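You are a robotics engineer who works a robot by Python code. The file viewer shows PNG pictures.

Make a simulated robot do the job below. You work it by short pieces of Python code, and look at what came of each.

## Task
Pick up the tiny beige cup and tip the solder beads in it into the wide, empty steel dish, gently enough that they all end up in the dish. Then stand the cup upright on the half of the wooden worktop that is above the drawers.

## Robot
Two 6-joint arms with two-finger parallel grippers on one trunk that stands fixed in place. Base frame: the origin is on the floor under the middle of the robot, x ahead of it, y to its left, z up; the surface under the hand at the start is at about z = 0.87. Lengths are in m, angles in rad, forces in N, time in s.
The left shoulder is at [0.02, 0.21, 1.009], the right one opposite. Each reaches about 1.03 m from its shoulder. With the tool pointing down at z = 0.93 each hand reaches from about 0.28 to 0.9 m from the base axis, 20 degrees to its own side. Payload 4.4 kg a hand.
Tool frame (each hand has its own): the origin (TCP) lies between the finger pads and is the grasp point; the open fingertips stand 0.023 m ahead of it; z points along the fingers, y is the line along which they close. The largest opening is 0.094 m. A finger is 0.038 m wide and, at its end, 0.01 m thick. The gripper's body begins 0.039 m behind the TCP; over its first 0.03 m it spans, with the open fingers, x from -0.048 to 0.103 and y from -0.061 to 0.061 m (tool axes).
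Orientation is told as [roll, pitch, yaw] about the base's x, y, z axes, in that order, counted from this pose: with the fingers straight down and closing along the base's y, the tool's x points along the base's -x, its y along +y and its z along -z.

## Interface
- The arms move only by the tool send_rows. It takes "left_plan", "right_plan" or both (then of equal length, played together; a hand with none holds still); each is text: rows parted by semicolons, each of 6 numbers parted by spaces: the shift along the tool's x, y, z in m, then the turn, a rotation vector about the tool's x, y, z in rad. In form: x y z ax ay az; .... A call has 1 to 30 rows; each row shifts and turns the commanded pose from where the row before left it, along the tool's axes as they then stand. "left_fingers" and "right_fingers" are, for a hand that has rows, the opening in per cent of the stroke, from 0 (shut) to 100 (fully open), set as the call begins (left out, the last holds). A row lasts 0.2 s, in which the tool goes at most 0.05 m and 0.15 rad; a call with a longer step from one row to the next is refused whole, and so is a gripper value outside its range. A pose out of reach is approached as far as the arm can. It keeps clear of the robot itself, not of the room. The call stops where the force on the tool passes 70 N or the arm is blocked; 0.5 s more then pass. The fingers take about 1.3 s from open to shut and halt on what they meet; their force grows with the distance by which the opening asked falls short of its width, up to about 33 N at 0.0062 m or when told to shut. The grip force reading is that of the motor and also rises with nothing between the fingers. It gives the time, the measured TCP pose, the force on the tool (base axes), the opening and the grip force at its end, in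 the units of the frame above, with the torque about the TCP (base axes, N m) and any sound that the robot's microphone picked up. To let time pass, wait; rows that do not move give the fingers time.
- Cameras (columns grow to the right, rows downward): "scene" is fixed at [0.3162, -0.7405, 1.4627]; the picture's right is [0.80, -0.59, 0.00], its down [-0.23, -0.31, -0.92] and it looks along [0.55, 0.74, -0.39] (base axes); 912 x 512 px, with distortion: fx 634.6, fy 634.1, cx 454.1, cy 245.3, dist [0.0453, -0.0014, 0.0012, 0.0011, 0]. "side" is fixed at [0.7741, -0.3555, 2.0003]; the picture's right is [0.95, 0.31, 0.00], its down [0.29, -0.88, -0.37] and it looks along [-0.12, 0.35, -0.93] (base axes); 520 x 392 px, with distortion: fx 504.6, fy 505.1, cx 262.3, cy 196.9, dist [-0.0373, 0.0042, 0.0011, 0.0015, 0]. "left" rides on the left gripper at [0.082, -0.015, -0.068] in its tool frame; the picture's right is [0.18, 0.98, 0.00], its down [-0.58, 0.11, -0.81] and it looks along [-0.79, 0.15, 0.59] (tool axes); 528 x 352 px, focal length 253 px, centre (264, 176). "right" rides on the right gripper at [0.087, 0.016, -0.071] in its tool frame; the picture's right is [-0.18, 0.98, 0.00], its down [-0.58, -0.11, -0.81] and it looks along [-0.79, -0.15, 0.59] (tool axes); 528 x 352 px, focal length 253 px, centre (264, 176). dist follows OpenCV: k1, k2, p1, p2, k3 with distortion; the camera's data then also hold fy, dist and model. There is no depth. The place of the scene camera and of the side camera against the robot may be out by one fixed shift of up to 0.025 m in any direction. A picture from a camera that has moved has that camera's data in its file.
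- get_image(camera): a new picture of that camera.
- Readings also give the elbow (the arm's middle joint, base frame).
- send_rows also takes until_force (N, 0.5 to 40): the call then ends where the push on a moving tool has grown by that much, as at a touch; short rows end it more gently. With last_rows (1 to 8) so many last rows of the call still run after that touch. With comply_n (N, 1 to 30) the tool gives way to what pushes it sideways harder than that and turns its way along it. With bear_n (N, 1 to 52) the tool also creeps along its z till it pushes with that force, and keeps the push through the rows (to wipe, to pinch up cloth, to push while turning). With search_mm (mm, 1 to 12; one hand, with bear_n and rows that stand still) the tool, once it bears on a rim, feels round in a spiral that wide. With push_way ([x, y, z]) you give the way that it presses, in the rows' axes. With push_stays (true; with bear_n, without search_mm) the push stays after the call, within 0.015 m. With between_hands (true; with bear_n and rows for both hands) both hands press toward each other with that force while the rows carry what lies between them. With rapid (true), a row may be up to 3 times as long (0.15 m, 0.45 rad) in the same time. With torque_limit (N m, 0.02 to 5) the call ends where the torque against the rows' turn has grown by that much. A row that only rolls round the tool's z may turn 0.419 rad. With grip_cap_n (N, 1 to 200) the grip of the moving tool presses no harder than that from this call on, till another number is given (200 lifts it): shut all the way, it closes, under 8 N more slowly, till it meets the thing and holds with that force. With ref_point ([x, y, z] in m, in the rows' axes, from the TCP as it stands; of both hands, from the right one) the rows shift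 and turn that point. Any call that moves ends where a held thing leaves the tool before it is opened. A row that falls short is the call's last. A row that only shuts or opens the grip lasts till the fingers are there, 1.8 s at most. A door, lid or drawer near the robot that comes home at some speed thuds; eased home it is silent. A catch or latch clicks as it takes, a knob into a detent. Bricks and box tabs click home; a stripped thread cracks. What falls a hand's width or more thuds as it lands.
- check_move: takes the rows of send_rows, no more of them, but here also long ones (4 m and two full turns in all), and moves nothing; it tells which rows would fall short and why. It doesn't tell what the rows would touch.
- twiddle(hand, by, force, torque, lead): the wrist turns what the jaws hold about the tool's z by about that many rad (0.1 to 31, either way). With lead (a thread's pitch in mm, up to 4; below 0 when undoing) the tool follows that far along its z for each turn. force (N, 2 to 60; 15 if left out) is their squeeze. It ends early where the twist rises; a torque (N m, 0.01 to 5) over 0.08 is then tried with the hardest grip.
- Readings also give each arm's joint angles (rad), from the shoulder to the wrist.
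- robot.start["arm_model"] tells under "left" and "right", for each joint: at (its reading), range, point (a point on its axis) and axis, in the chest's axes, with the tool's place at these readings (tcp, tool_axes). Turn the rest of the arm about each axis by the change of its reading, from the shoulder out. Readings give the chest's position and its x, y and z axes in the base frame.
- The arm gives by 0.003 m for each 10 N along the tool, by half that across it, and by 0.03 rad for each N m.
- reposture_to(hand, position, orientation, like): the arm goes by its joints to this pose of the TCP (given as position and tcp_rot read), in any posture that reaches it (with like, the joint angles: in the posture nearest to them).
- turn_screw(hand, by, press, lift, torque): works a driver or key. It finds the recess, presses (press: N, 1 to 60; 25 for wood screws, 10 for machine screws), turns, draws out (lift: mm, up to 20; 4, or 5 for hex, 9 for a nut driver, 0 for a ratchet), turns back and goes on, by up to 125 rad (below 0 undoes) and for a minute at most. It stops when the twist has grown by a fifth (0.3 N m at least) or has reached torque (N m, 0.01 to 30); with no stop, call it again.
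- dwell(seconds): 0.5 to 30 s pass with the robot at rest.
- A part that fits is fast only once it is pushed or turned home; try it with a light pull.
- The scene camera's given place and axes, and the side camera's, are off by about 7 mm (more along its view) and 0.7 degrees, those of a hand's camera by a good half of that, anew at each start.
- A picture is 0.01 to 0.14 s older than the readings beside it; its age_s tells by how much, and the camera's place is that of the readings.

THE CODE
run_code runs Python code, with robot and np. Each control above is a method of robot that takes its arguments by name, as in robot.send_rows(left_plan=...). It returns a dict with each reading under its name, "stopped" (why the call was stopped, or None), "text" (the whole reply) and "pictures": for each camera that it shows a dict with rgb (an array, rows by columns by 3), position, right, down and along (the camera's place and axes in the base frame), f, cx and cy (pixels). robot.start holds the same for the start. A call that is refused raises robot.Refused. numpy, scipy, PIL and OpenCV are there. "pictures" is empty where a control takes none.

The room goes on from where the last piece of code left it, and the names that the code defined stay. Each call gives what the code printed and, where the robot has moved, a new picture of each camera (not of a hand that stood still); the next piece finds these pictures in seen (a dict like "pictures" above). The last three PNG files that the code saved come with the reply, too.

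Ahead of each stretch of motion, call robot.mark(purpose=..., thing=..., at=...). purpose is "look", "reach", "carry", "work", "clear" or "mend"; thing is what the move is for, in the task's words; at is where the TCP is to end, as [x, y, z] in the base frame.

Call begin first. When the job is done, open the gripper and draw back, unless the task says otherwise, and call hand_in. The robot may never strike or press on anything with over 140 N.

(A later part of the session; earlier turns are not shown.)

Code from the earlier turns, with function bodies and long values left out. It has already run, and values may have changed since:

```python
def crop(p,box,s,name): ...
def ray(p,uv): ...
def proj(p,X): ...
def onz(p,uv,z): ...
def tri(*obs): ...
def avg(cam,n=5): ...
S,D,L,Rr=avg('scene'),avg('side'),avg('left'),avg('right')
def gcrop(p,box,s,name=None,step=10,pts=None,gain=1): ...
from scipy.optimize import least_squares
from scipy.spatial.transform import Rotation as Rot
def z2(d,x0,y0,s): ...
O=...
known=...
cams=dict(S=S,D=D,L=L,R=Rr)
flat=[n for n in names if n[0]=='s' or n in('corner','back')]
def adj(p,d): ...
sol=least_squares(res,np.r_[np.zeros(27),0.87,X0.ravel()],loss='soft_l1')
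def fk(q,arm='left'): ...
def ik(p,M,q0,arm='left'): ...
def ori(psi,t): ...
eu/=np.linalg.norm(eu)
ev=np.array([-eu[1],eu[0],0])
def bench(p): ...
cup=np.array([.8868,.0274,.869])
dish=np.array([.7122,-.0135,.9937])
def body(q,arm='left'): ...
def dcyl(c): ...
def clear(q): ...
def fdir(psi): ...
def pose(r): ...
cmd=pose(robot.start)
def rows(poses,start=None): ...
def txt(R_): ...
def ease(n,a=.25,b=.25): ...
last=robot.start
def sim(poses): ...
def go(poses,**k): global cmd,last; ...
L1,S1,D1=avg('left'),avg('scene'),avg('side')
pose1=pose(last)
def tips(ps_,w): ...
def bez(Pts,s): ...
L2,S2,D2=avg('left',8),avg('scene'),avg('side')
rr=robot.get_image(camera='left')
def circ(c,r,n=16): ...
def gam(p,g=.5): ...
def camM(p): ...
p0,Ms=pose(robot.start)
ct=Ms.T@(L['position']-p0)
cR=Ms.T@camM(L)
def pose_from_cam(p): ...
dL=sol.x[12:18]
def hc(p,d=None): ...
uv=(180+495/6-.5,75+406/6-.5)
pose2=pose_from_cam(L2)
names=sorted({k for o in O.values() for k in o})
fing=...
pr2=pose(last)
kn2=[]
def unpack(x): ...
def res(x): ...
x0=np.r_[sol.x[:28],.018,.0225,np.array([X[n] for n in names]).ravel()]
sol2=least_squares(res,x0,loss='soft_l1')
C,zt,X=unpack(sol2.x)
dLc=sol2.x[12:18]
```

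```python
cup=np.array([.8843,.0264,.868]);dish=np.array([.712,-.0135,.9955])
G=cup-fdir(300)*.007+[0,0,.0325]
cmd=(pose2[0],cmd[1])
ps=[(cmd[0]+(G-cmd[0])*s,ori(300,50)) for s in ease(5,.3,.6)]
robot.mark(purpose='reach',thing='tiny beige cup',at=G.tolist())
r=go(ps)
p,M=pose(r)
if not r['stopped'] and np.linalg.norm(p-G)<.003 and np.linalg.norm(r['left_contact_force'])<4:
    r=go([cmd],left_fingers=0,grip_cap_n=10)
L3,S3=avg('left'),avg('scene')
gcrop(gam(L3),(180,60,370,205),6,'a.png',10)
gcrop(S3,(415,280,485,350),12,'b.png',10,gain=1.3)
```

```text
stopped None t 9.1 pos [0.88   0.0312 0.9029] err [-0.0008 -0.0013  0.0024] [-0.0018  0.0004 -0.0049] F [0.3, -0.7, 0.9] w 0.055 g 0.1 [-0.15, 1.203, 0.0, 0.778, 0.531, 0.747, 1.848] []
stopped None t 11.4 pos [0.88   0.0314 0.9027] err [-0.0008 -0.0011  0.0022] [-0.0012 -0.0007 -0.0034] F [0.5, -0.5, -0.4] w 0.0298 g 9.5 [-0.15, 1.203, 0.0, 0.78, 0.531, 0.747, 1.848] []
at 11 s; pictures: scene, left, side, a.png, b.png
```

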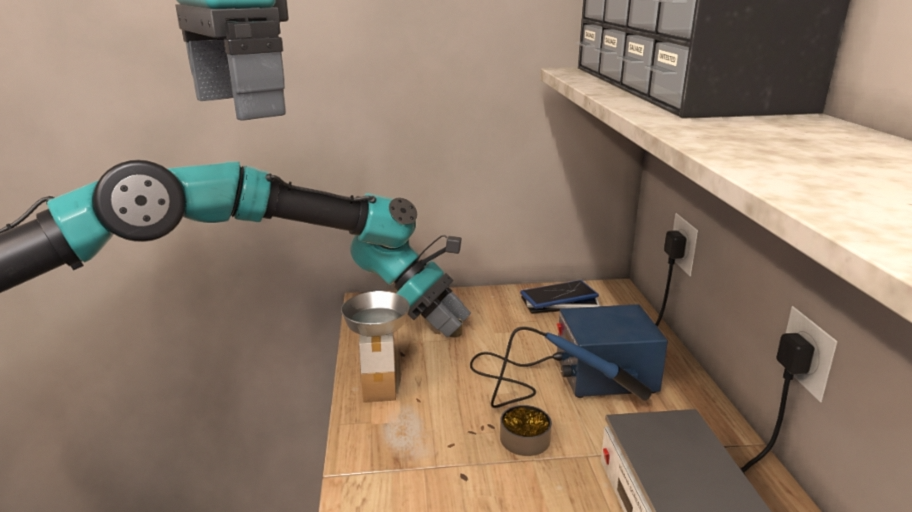

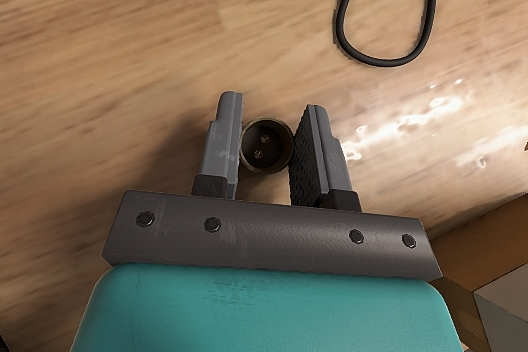

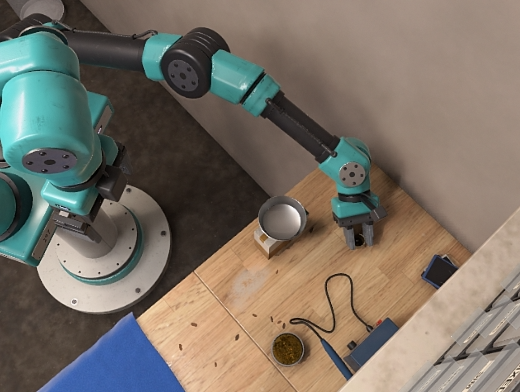

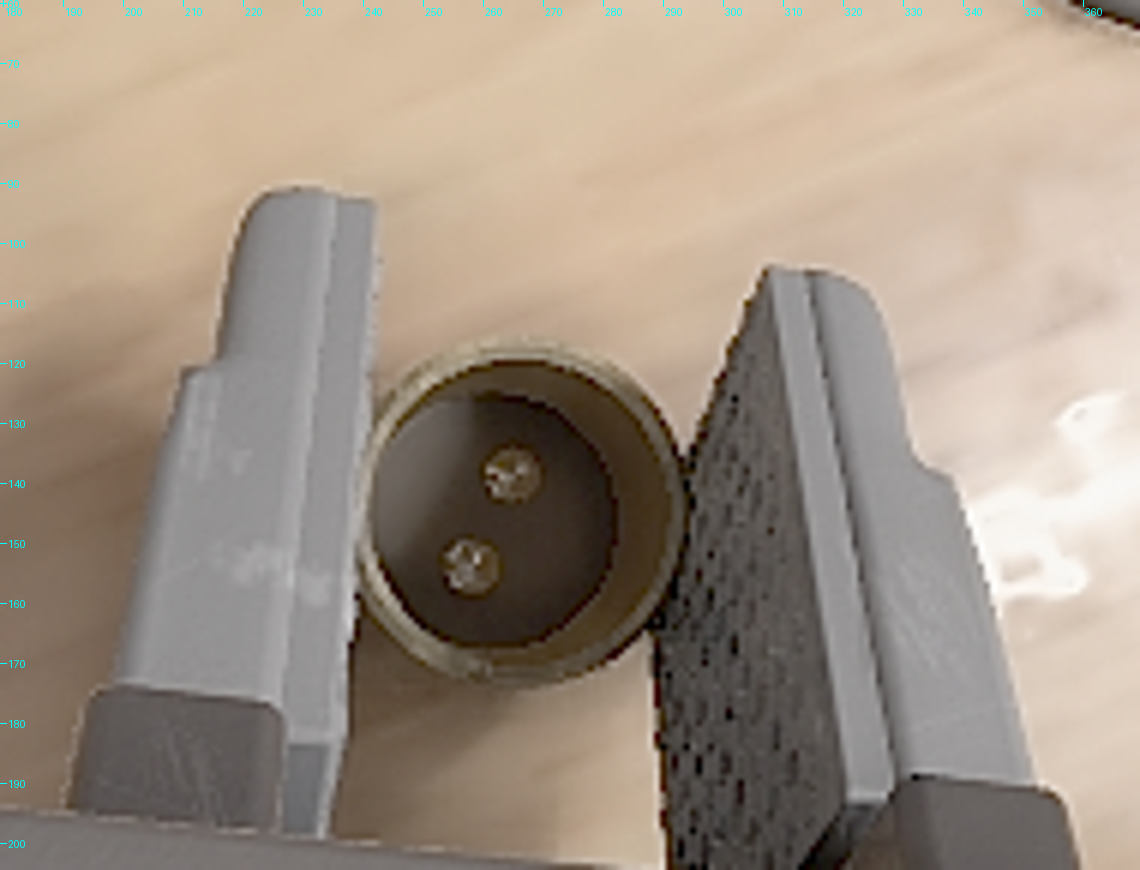

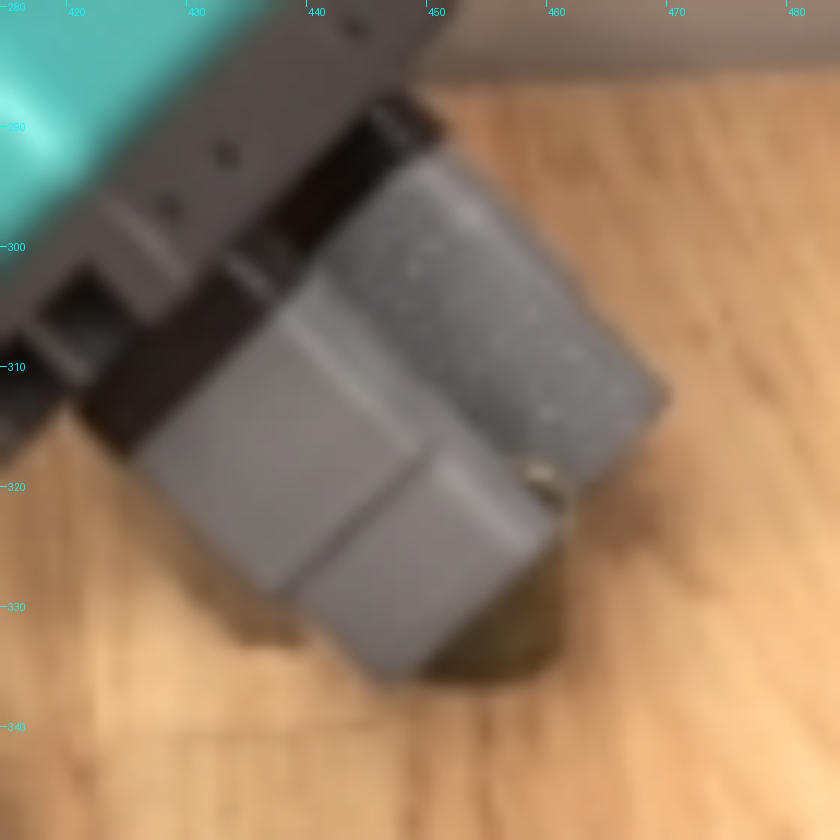

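```python
pg,Mg=pose(last);pg=pose_from_cam(L3)[0]
rimc=onz(hc(L3),(180+522/6-.5,60+514/6-.5),.8904);print(pg,rimc)
loc=lambda w:Mg.T@(np.array(w)-pg)
lip=loc(rimc+fdir(300)*.014);print('lip',lip,'rim',loc(rimc))
cupl=np.array([loc(c) for c in circ(rimc,.0152)+circ(rimc-[0,0,.0224],.0145)])
gp=[[x,s*(.015+o),z] for x in(-.019,0,.019) for s in(-1,1) for z in np.linspace(-.039,.023,22) for o in(0,.005,.01 if z>.006 else .016)]
gp+=[[x,y,z] for x in(-.027,0,.027) for y in np.linspace(-.052,.052,14) for z in np.linspace(-.1,-.039,10)]
gp+=[[x,y,z] for x in(.07,.11) for y in(-.035,-.015,.005) for z in(-.055,-.095)]
gp=np.vstack([gp,cupl])
def ddish(p,M):
    W=p+gp@M.T;q=np.stack([np.hypot(*(W-dish)[:,:2].T),W[:,2]-dish[2]],1);out=[]
    for a,b in(((0,-.0255),(.04,-.0255)),((.04,-.0255),(.05,0))):
        a,b=np.array(a),np.array(b);t=np.clip((q-a)@(b-a)/((b-a)@(b-a)),0,1);out.append(np.linalg.norm(q-a-t[:,None]*(b-a),axis=1).min())
    e=np.stack([np.abs((W-dish)@eu)-.062,np.abs((W-dish)@ev)-.027,W[:,2]-.969],1)
    return min(min(out),np.linalg.norm(np.maximum(e,0),axis=1).min())
PSI=258
def pour(phi,h,back=.004):
    M=ori(PSI,50-phi);return dish-fdir(PSI)*back+[0,0,h]-M@lip,M
for phi in(30,50,70,90,100,110,120,130):print(phi,[round(ddish(*pour(phi,h)),4) for h in(-.005,0,.005,.01,.02,.035)])
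W3,M3=pour(40,.032)
cmd=(pg,cmd[1])
ss=lambda a:(lambda a:a*a*(3-2*a))(np.clip(a,0,1))
ps=[(bez([pg,pg+[0,0,.13],pg+[-.02,0,.19],W3+[.05,.015,.03],W3],s),ori(300+(PSI-300)*ss((s-.25)/.75),50-40*ss((s-.35)/.65))) for s in ease(22,.4,.2)]
cl=sim(ps);dd=min(ddish(*p_) for p_ in ps);print(dd)
if cl[:3].min()>0.025 and dd>.015:
    robot.mark(purpose='carry',thing='tiny beige cup',at=W3.tolist())
    r=go(ps)
```

```text
[0.8799 0.0336 0.9038] [0.8832 0.0269 0.8904]
lip [0.0035 0.0004 0.025 ] rim [-0.0055  0.0005  0.0143]
30 [np.float64(0.0009), np.float64(0.0059), np.float64(0.0094), np.float64(0.0113), np.float64(0.0178), np.float64(0.0294)]
50 [np.float64(0.0058), np.float64(0.0108), np.float64(0.0147), np.float64(0.0172), np.float64(0.0231), np.float64(0.0336)]
70 [np.float64(0.0125), np.float64(0.0175), np.float64(0.0195), np.float64(0.0217), np.float64(0.027), np.float64(0.0368)]
90 [np.float64(0.0113), np.float64(0.0135), np.float64(0.0161), np.float64(0.0196), np.float64(0.0257), np.float64(0.0351)]
100 [np.float64(0.0072), np.float64(0.0103), np.float64(0.0133), np.float64(0.0163), np.float64(0.0241), np.float64(0.0339)]
110 [np.float64(0.0018), np.float64(0.0055), np.float64(0.0094), np.float64(0.0132), np.float64(0.0205), np.float64(0.0329)]
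120 [np.float64(0.0002), np.float64(0.0001), np.float64(0.0037), np.float64(0.0082), np.float64(0.0171), np.float64(0.0301)]
130 [np.float64(0.0003), np.float64(0.0003), np.float64(0.0001), np.float64(0.0018), np.float64(0.0115), np.float64(0.0234)]
min clear [ 0.0309  0.0508  0.0935 -0.    ] qend [-0.43  0.88  0.    1.17 -0.16  1.21  1.86] max step 0.0197 0.1401
every row is in reach
0.028373655352543888
stopped None t 16.3 pos [ 0.7152 -0.0031  1.0503] err [ 0.0003 -0.001  -0.0012] [-0.0069  0.0035 -0.0007] F [-0.1, 0.1, -0.1] w 0.03 g 8.9 [-0.429, 0.883, 0.0, 1.162, -0.152, 1.206, 1.861] []
at 16 s; pictures: scene, left, side
```

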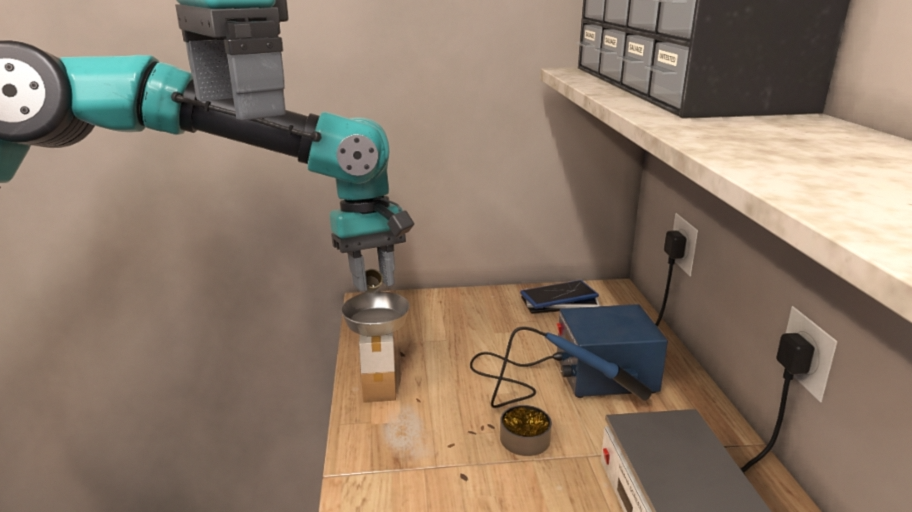

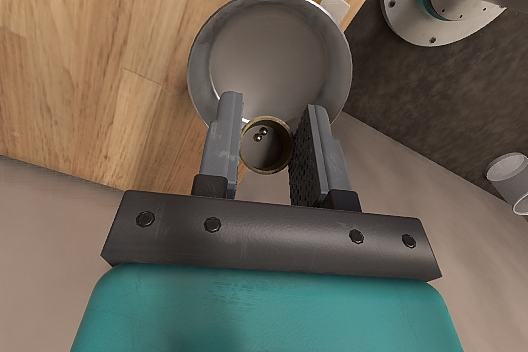

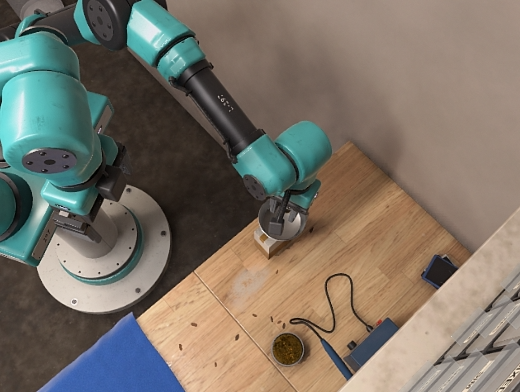

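```python
L4=avg('left')
gcrop(gam(L4,.7),(170,0,370,190),5,'a.png',10,pts=proj(hc(L4),circ(dish,.05,40)+circ(dish-[0,0,.0255],.04,24)))
print(pose_from_cam(L4)[0],cmd[0])
phis=np.r_[40+np.cumsum([2.5,5,6,6,6,5,4,3,2.5]),80+np.cumsum([2]*12+[1.5,1])]
hs=np.interp(phis,[40,55,70,85,100,110],[.032,.018,.007,.001,.001,.003])
ps=[pour(a,h) for a,h in zip(phis,hs)]
print(phis,min(ddish(*p_) for p_ in ps));sim(ps)
```

```text
[ 0.7152 -0.0041  1.0506] [ 0.7149 -0.0021  1.0515]
[ 42.5  47.5  53.5  59.5  65.5  70.5  74.5  77.5  80.   82.   84.   86.
  88.   90.   92.   94.   96.   98.  100.  102.  104.  105.5 106.5] 0.00902359250696007
min clear [ 0.0329  0.2111  0.0761 -0.    ] qend [-0.58  1.12  0.    1.27 -1.11  1.65  2.39] max step 0.0059 0.1047
every row is in reach
at 16 s; pictures: scene, side, a.png
```

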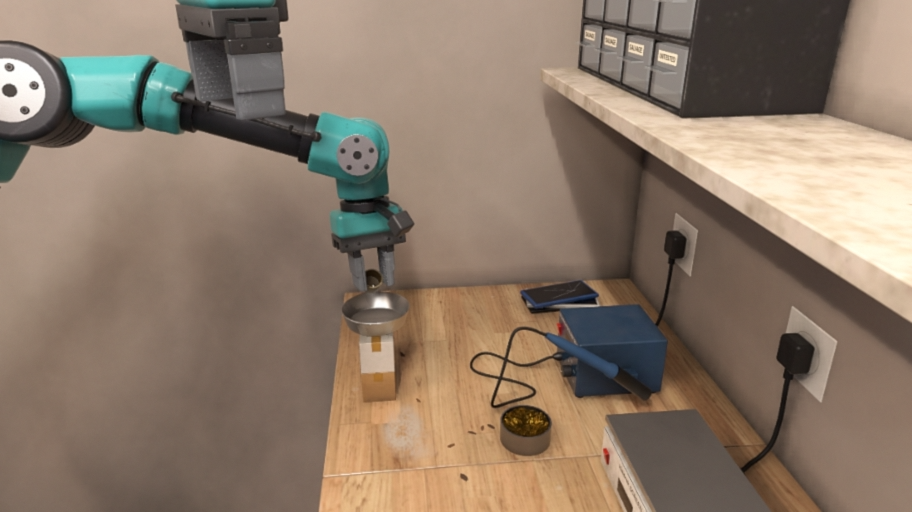

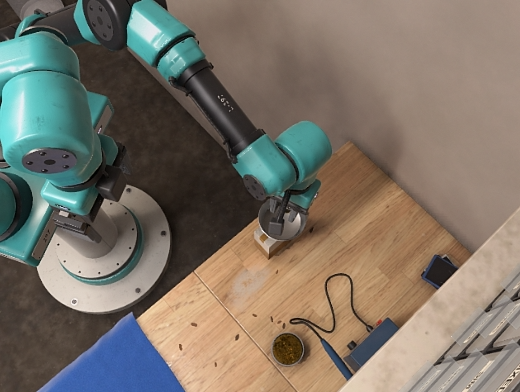

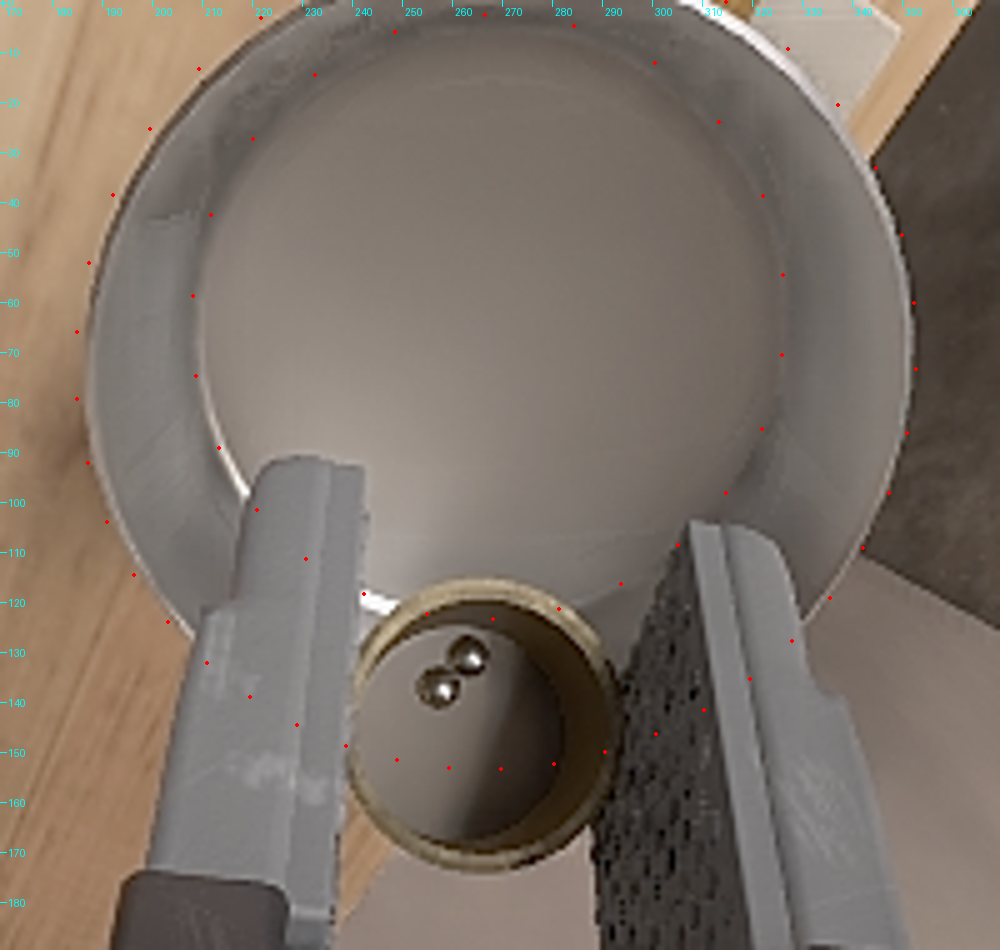

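```python
robot.mark(purpose='work',thing='solder beads into the steel dish',at=ps[-1][0].tolist())
r=go(ps)
print(r['text'])
L5,S5=avg('left',3),avg('scene',3)
gcrop(gam(L5,.7),(130,0,410,190),4,'a.png',10)
gcrop(S5,(320,250,430,370),8,'b.png',10)
```

```text
stopped None t 21.3 pos [ 0.7103 -0.0316  1.0131] err [ 0.001  -0.0034 -0.0014] [-0.0016  0.0026 -0.005 ] F [0.1, -0.4, -0.3] w 0.03 g 9.3 [-0.581, 1.124, 0.0, 1.269, -1.112, 1.653, 2.384] []
t: 21.3
left_position: [0.7103, -0.0316, 1.0131]
left_tcp_rot: [0.004, -0.984, 1.353]
left_contact_force: [0.1, -0.4, -0.3]
left_torque: [-0.01, -0.03, 0.02]
left_width: 0.03
left_grip_force: 9.3
left_joint angles: [-0.581, 1.124, 0.0, 1.269, -1.112, 1.653, 2.384]
left_elbow: [0.3857, 0.038, 1.2497]
right_position: [0.496, -0.188, 1.3627]
right_tcp_rot: [0.002, 0.0, 0.0]
right_contact_force: [-0.1, -0.5, 0.2]
right_torque: [-0.01, -0.01, 0.0]
right_width: 0.0941
right_grip_force: 0.0
right_joint angles: [-0.534, 0.216, 0.0, 1.403, -0.302, 1.7, 0.522]
right_elbow: [0.1385, -0.2977, 1.4531]
left joints allow a turn about the tool's z of: [5.236, -0.524]
chest position: [-0.0008, -0.0003, 1.0093]
chest axes: [[1.0, 0.0, 0.0], [0.0, 1.0, 0.0], [0.0, 0.0, 1.0]]
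at 21 s; pictures: scene, left, side, a.png, b.png
```

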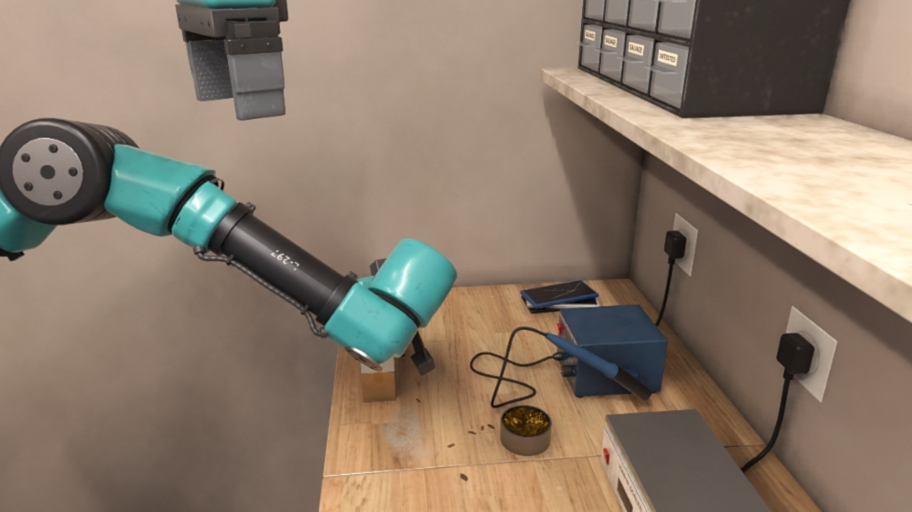

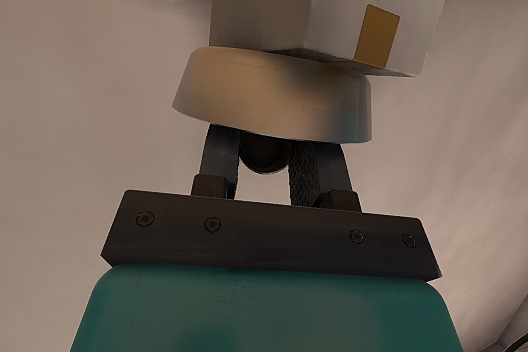

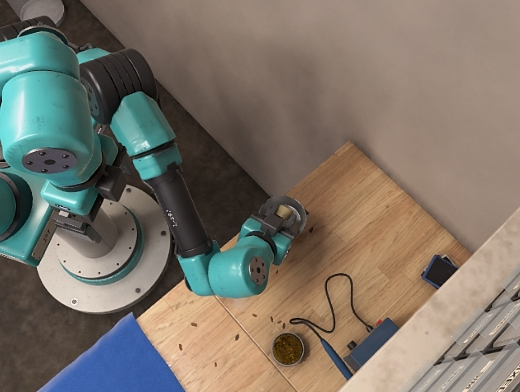

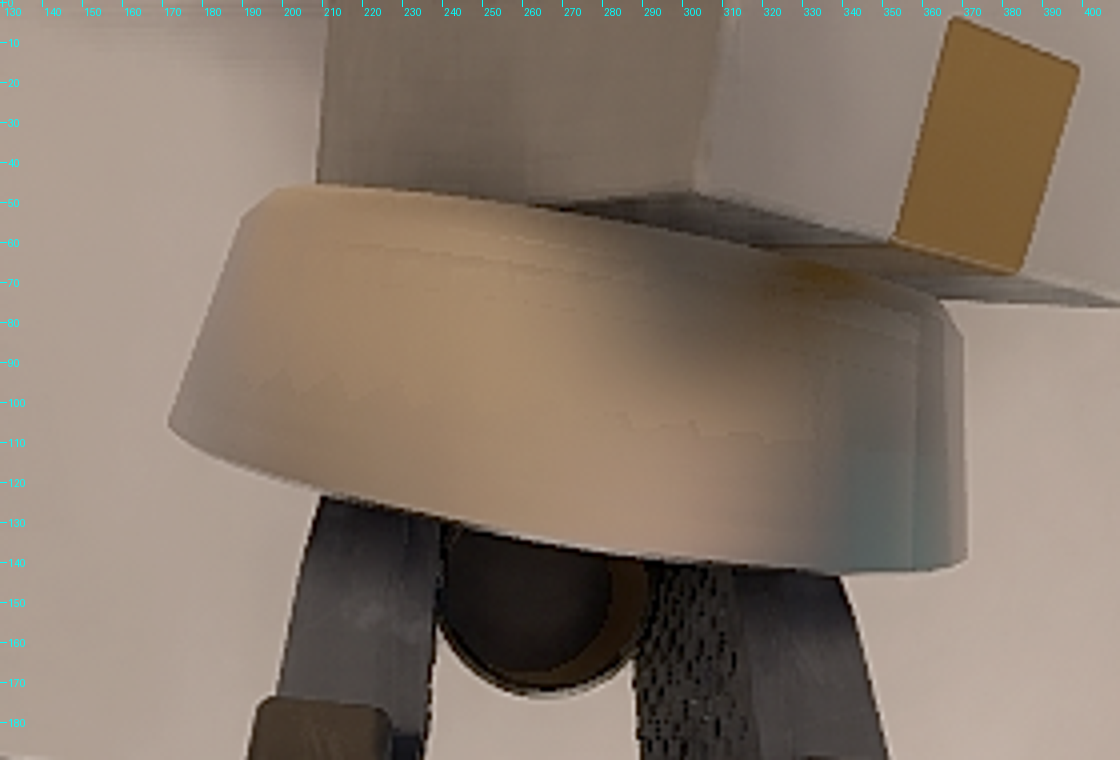

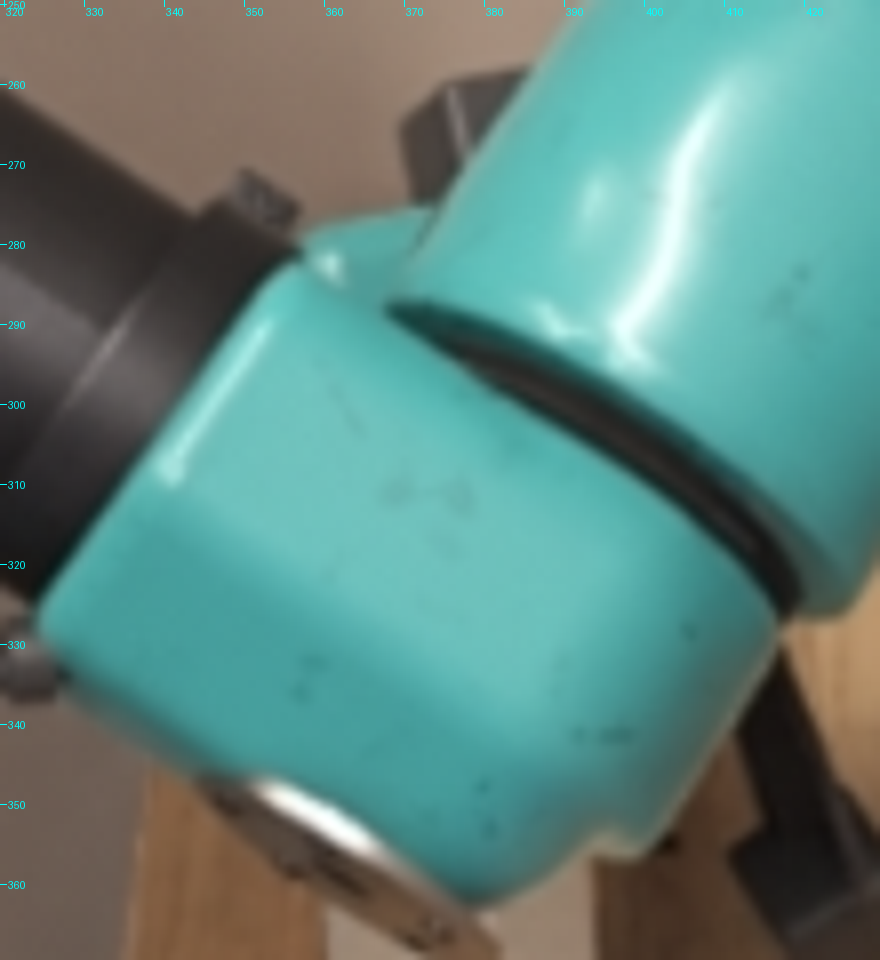

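```python
D5,R5,L5=avg('side',8),avg('right',8),avg('left',8)
gcrop(gam(D5,.7),(245,185,320,255),12,'a.png',10)
gcrop(gam(R5,.7),(300,10,430,110),7,'b.png',10)
gcrop(gam(L5,.5),(225,110,305,180),10,'c.png',10,gain=1.4)
```

```text
at 21 s; pictures: a.png, b.png, c.png
```

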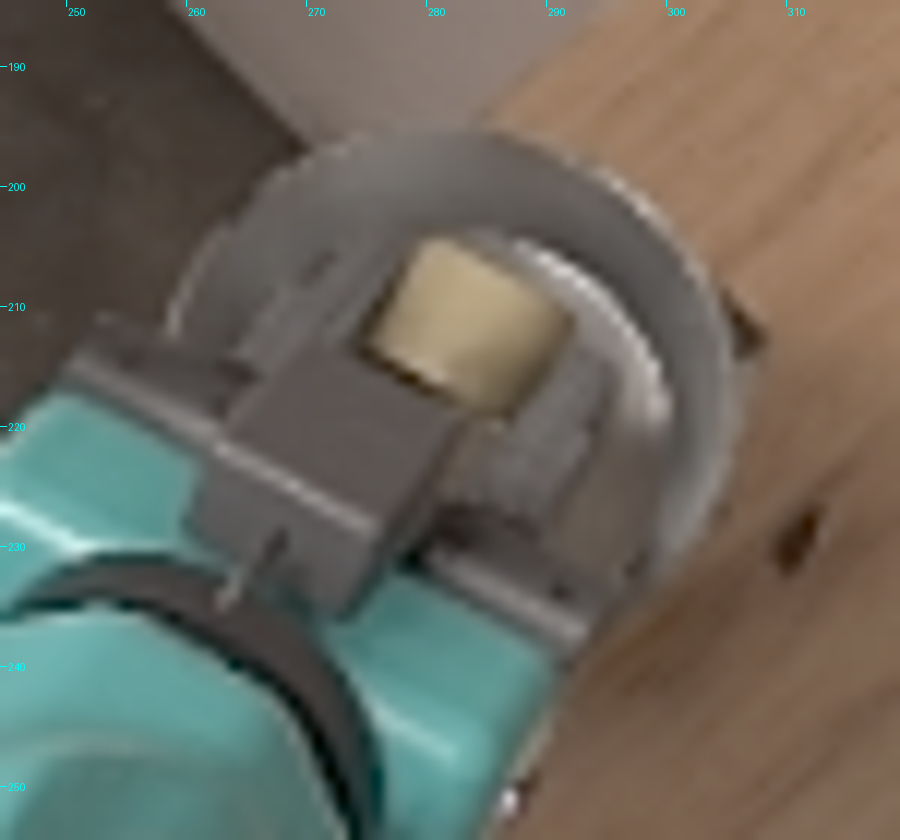

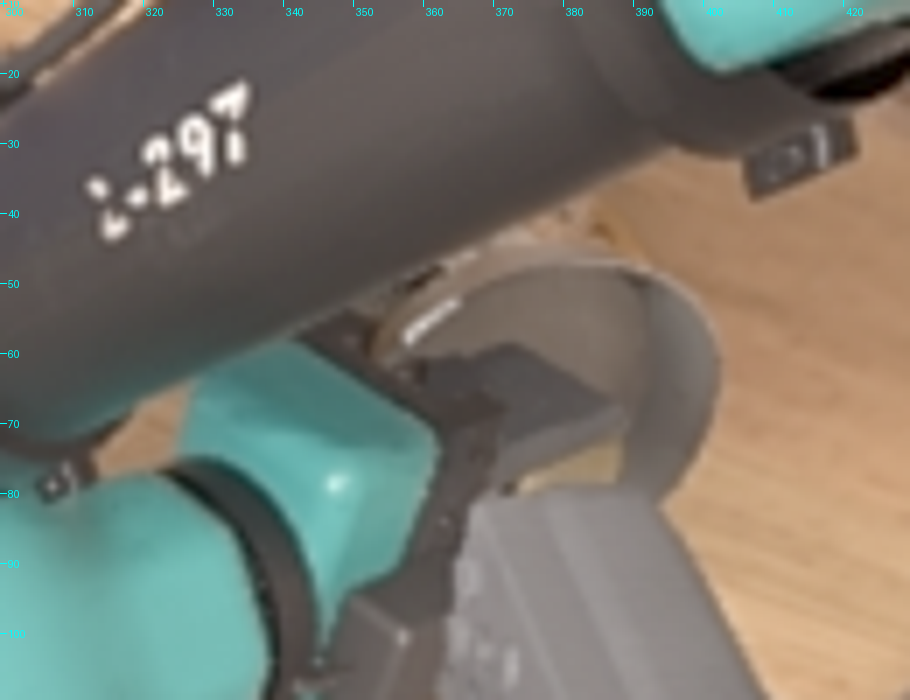

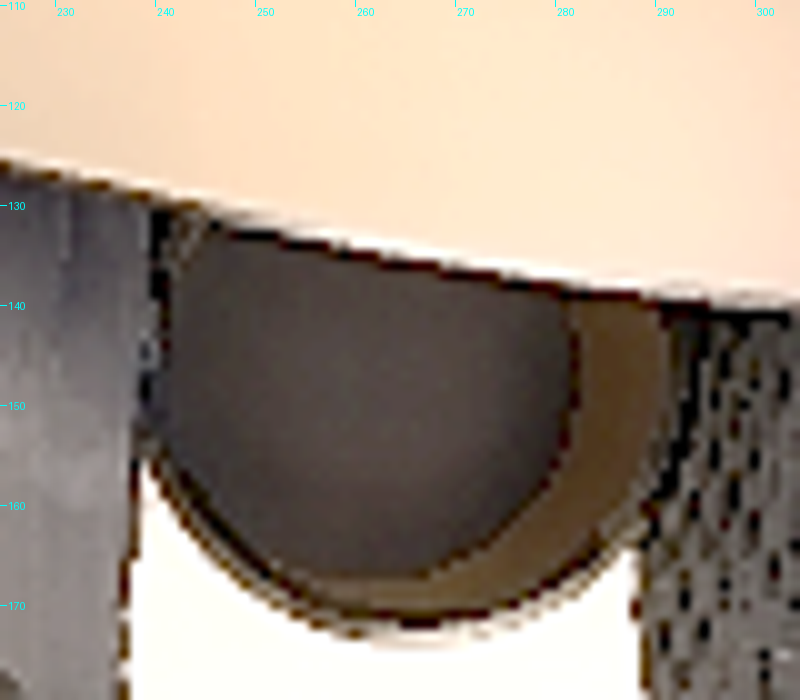

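```python
ps=[pour(106.5,h) for h in(.006,.010,.012)]
robot.mark(purpose='work',thing='solder beads into the steel dish',at=ps[-1][0].tolist())
r=go(ps)
L6=avg('left',6)
gcrop(gam(L6,.5),(160,40,380,190),5,'c.png',10,gain=1.3)
```

```text
stopped None t 22.2 pos [ 0.7104 -0.0302  1.0223] err [ 0.0011 -0.002  -0.0019] [-0.0016  0.0026 -0.005 ] F [-0.7, -0.1, -0.4] w 0.03 g 8.9 [-0.585, 1.117, 0.0, 1.257, -1.112, 1.662, 2.37] []
at 22 s; pictures: scene, left, side, c.png
```

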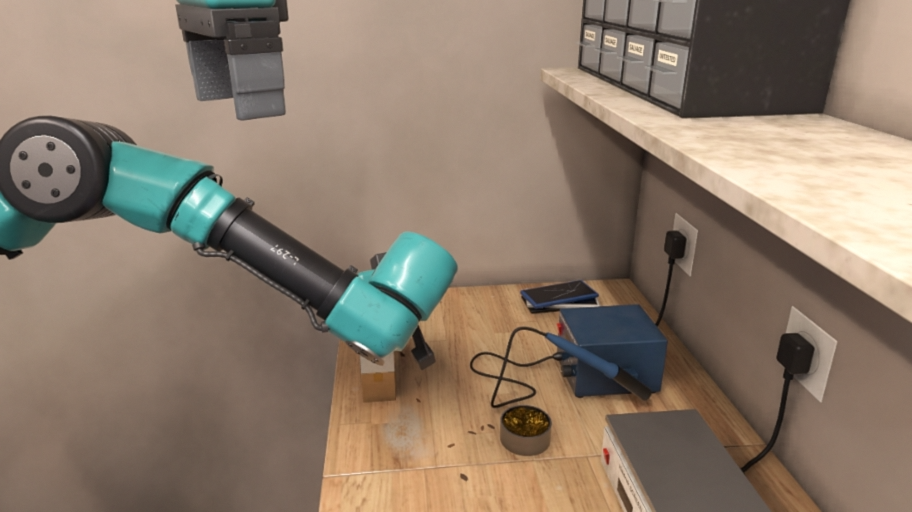

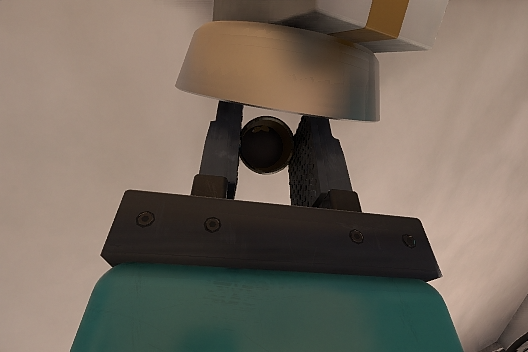

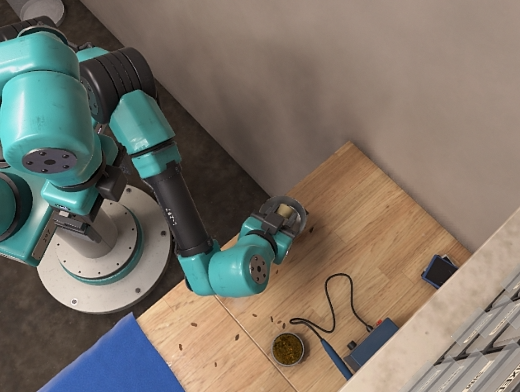

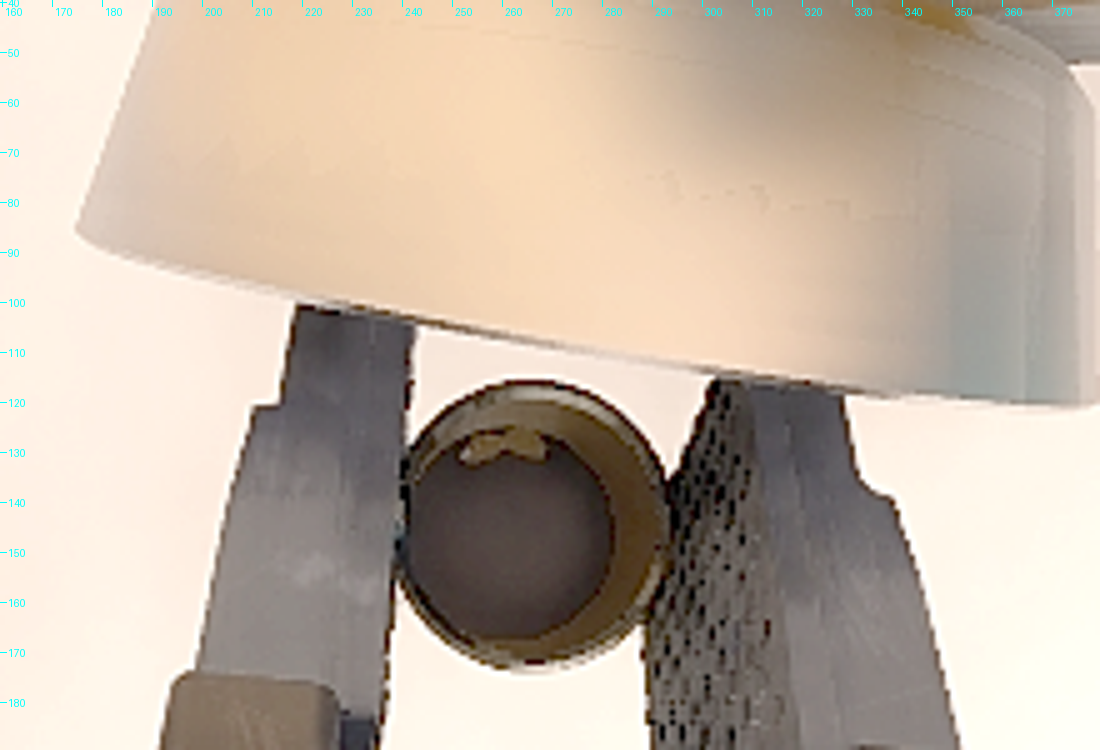

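```python
L6=avg('left',12)
gcrop(gam(L6,.5),(230,105,300,180),12,'c.png',10,gain=1.5)
print(pose_from_cam(L6)[0],cmd[0])
def ddish2(p,M):
    W=p+gp@M.T;q=np.stack([np.hypot(*(W-dish)[:,:2].T),W[:,2]-dish[2]],1)
    a,b=np.array((.04,-.0255)),np.array((.05,0));t=np.clip((q-a)@(b-a)/((b-a)@(b-a)),0,1);d=np.linalg.norm(q-a-t[:,None]*(b-a),axis=1)
    e=np.linalg.norm(np.maximum(np.stack([np.abs((W-dish)@eu)-.062,np.abs((W-dish)@ev)-.027,W[:,2]-.969],1),0),axis=1)
    return round(d.min(),4),gp[d.argmin()].round(3),round(e.min(),4)
q=np.array(last['left_joint angles'])
for phi,h in((110,.01),(115,.011),(120,.012),(125,.015),(130,.018),(135,.021),(140,.024)):
    q,e=ik(*pour(phi,h),q);print(phi,h,ddish2(*pour(phi,h)),q.round(2),clear(q).round(3))
for uv_ in((359,343),(392.5,341.5)):print(bench(onz(C['S'],uv_,.969))-bench(dish))
gcrop(gam(L6,.6),(150,0,460,190),4,'a.png',20,pts=proj(hc(L6),circ(dish,.05,40)+circ(dish-[0,0,.0265],.04,24)))
```

```text
[ 0.7091 -0.0313  1.0226] [ 0.7093 -0.0282  1.0242]
110 0.01 (np.float64(0.0132), array([ 0.019, -0.031, -0.001]), np.float64(0.0241)) [-0.58  1.13  0.    1.27 -1.15  1.7   2.39] [0.032 0.333 0.092]
115 0.011 (np.float64(0.0118), array([ 0.019, -0.031, -0.007]), np.float64(0.0243)) [-0.58  1.15  0.    1.27 -1.21  1.75  2.4 ] [0.028 0.337 0.1  ]
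120 0.012 (np.float64(0.01), array([ 0.019, -0.031, -0.009]), np.float64(0.0246)) [-0.58  1.18  0.    1.27 -1.27  1.81  2.41] [0.024 0.341 0.108]
125 0.015 (np.float64(0.0099), array([ 0.019, -0.031, -0.009]), np.float64(0.025)) [-0.58  1.2   0.    1.27 -1.33  1.87  2.41] [0.02  0.344 0.117]
130 0.018 (np.float64(0.0096), array([ 0.019, -0.031, -0.012]), np.float64(0.0212)) [-0.57  1.22  0.    1.27 -1.39  1.92  2.41] [0.014 0.346 0.126]
135 0.021 (np.float64(0.0091), array([ 0.019, -0.031, -0.015]), np.float64(0.0167)) [-0.56  1.24  0.    1.27 -1.45  1.98  2.41] [0.008 0.347 0.135]
140 0.024 (np.float64(0.0085), array([ 0.019,  0.031, -0.018]), np.float64(0.0115)) [-0.55  1.25  0.    1.27 -1.51  2.04  2.4 ] [0.002 0.347 0.139]
[ 0.0569 -0.0231 -0.0265]
[ 0.0583  0.0237 -0.0265]
at 22 s; pictures: c.png, a.png
```

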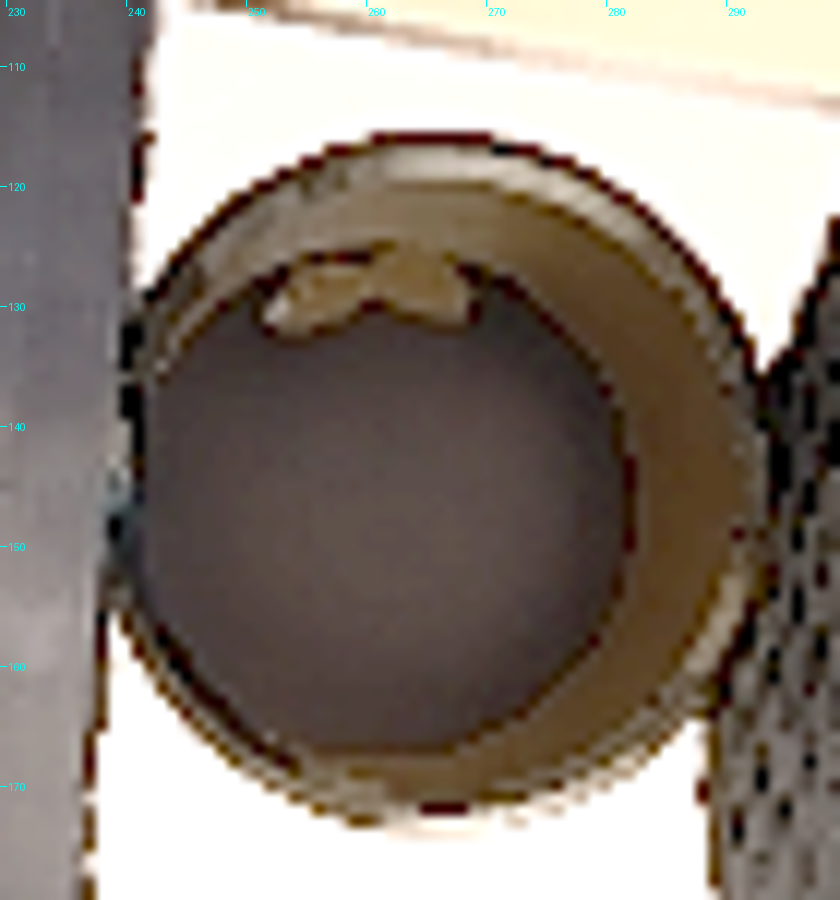

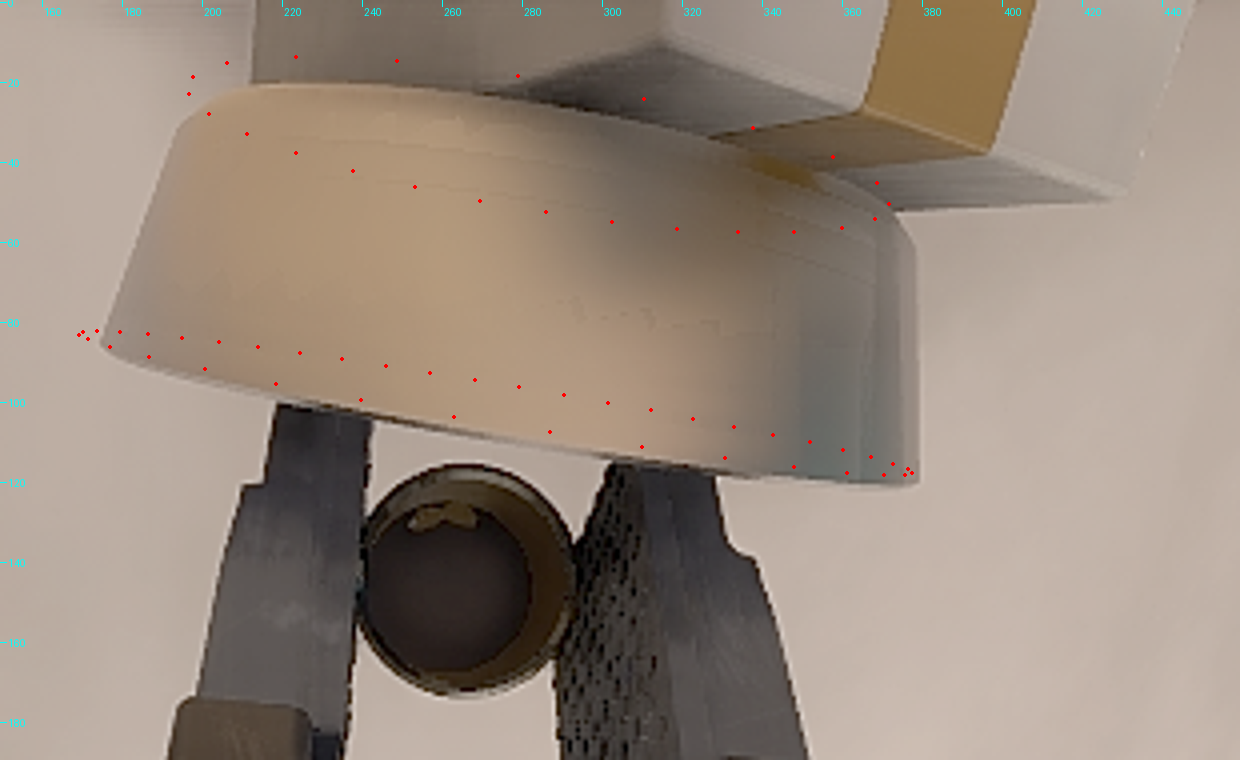

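```python
phis=106.5+18.5*ease(14,.12,.15)
ps=[pour(a,np.interp(a,[106.5,112,120,125],[.012,.011,.012,.015]),back=np.interp(a,[106.5,115],[.004,.006])) for a in phis]
print(min(ddish(*p_) for p_ in ps));sim(ps)
robot.mark(purpose='work',thing='solder beads into the steel dish',at=ps[-1][0].tolist())
r=go(ps)
L7,D7=avg('left',8),avg('side',6)
gcrop(gam(L7,.5),(200,80,330,185),8,'c.png',10,gain=1.4)
gcrop(gam(D7,.7),(245,185,320,255),12,'a.png',10)
```

```text
0.010345931189270494
min clear [ 0.0177  0.3298  0.0877 -0.    ] qend [-0.57  1.19  0.    1.27 -1.33  1.86  2.41] max step 0.0008 0.0266
every row is in reach
stopped None t 25.2 pos [ 0.71   -0.0322  1.0205] err [ 0.0012 -0.0017  0.0002] [-0.007   0.001  -0.0043] F [-0.9, -0.3, 0.8] w 0.03 g 9.2 [-0.576, 1.196, 0.0, 1.267, -1.325, 1.859, 2.412] []
at 25 s; pictures: scene, left, side, c.png, a.png
```

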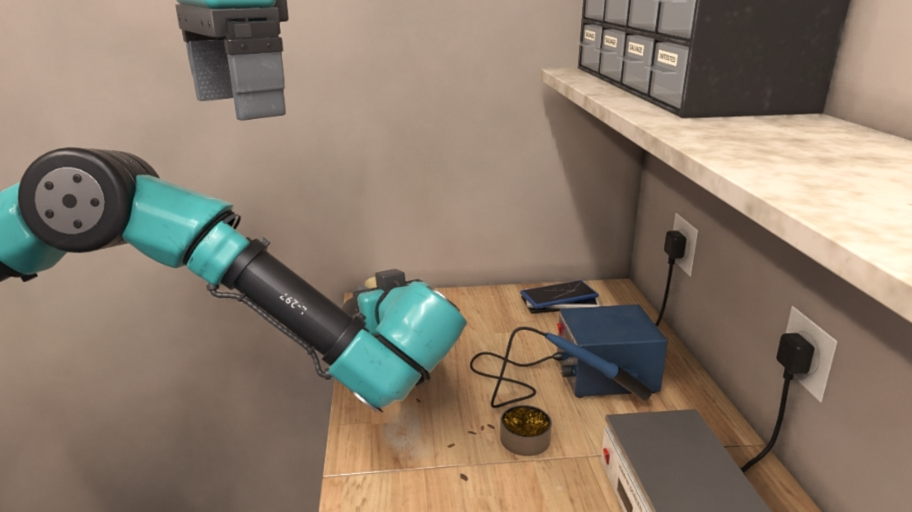

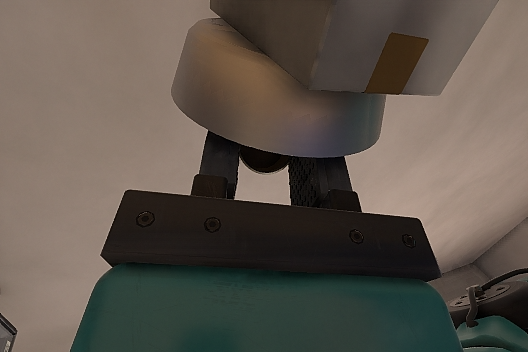

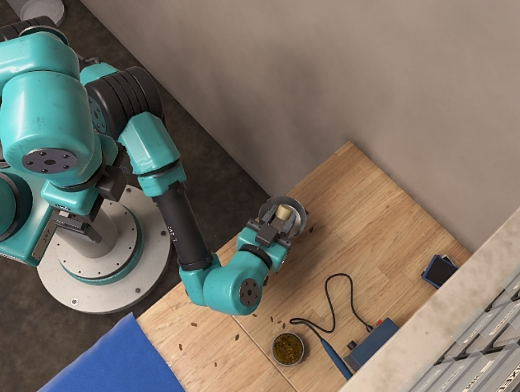

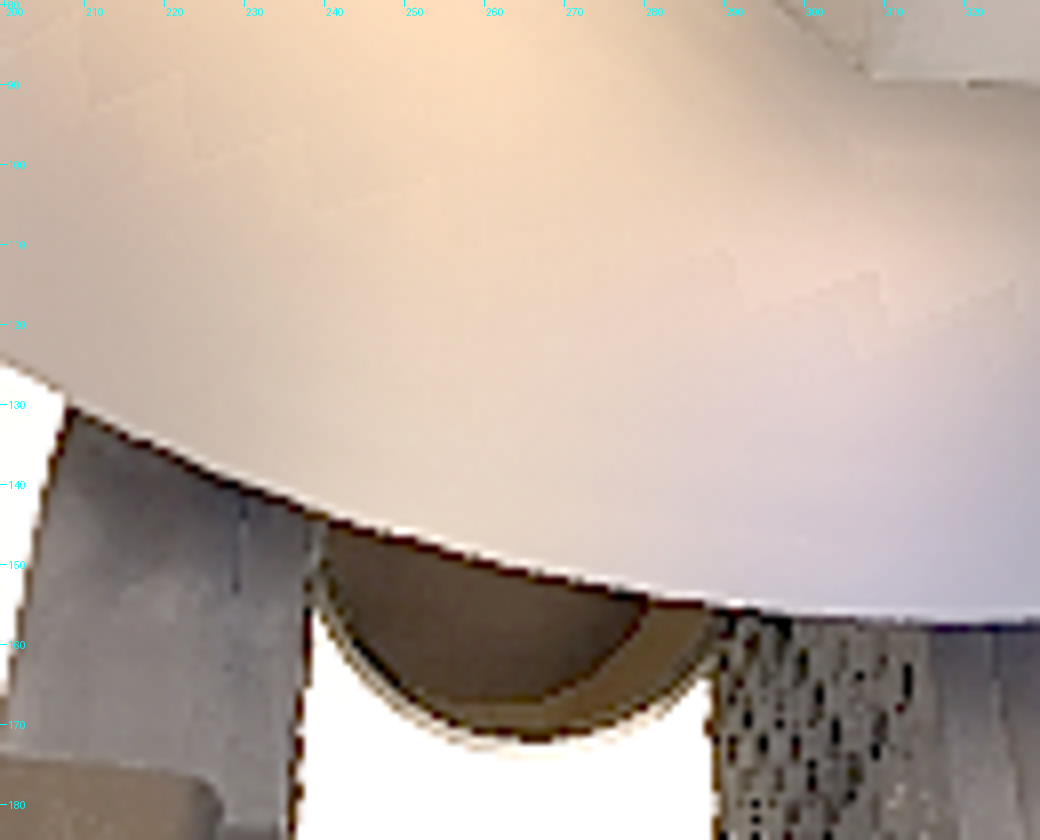

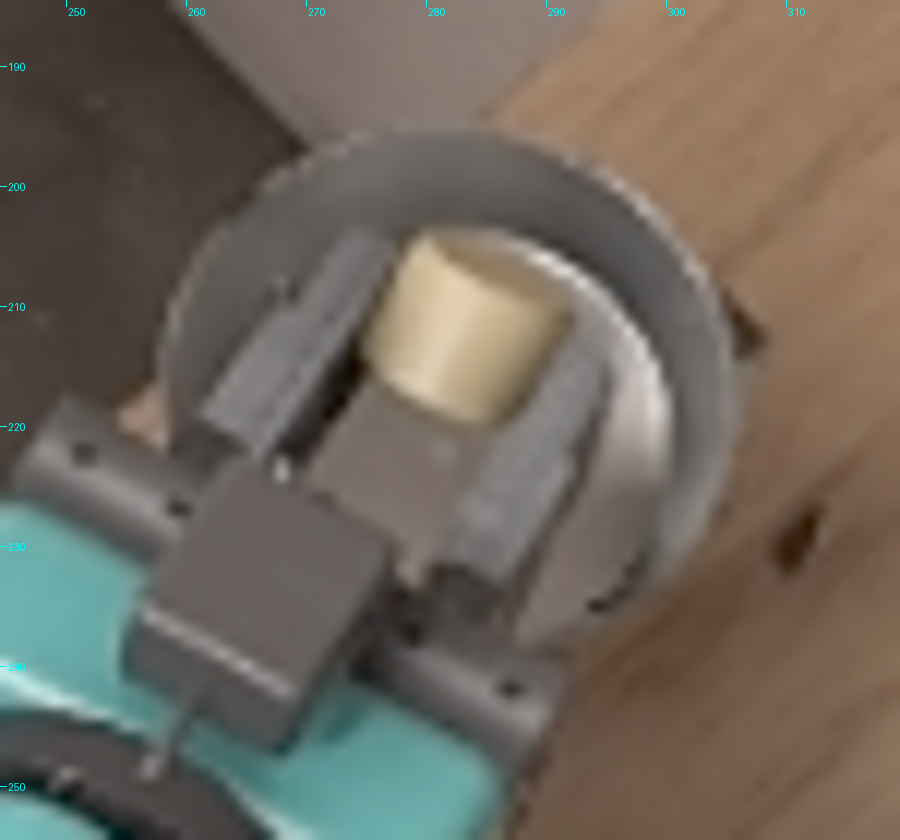

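```python
D7,R7=avg('side',16),avg('right',12)
def con(p,lo,hi):
    q=dict(p);q['rgb']=np.clip((p['rgb'].astype(float)-lo)/(hi-lo)*255,0,255).astype(np.uint8);return q
gcrop(con(D7,30,140),(255,195,310,245),16,'a.png',10)
gcrop(con(R7,20,160),(335,30,415,100),12,'b.png',10)
```

```text
at 25 s; pictures: a.png, b.png
```

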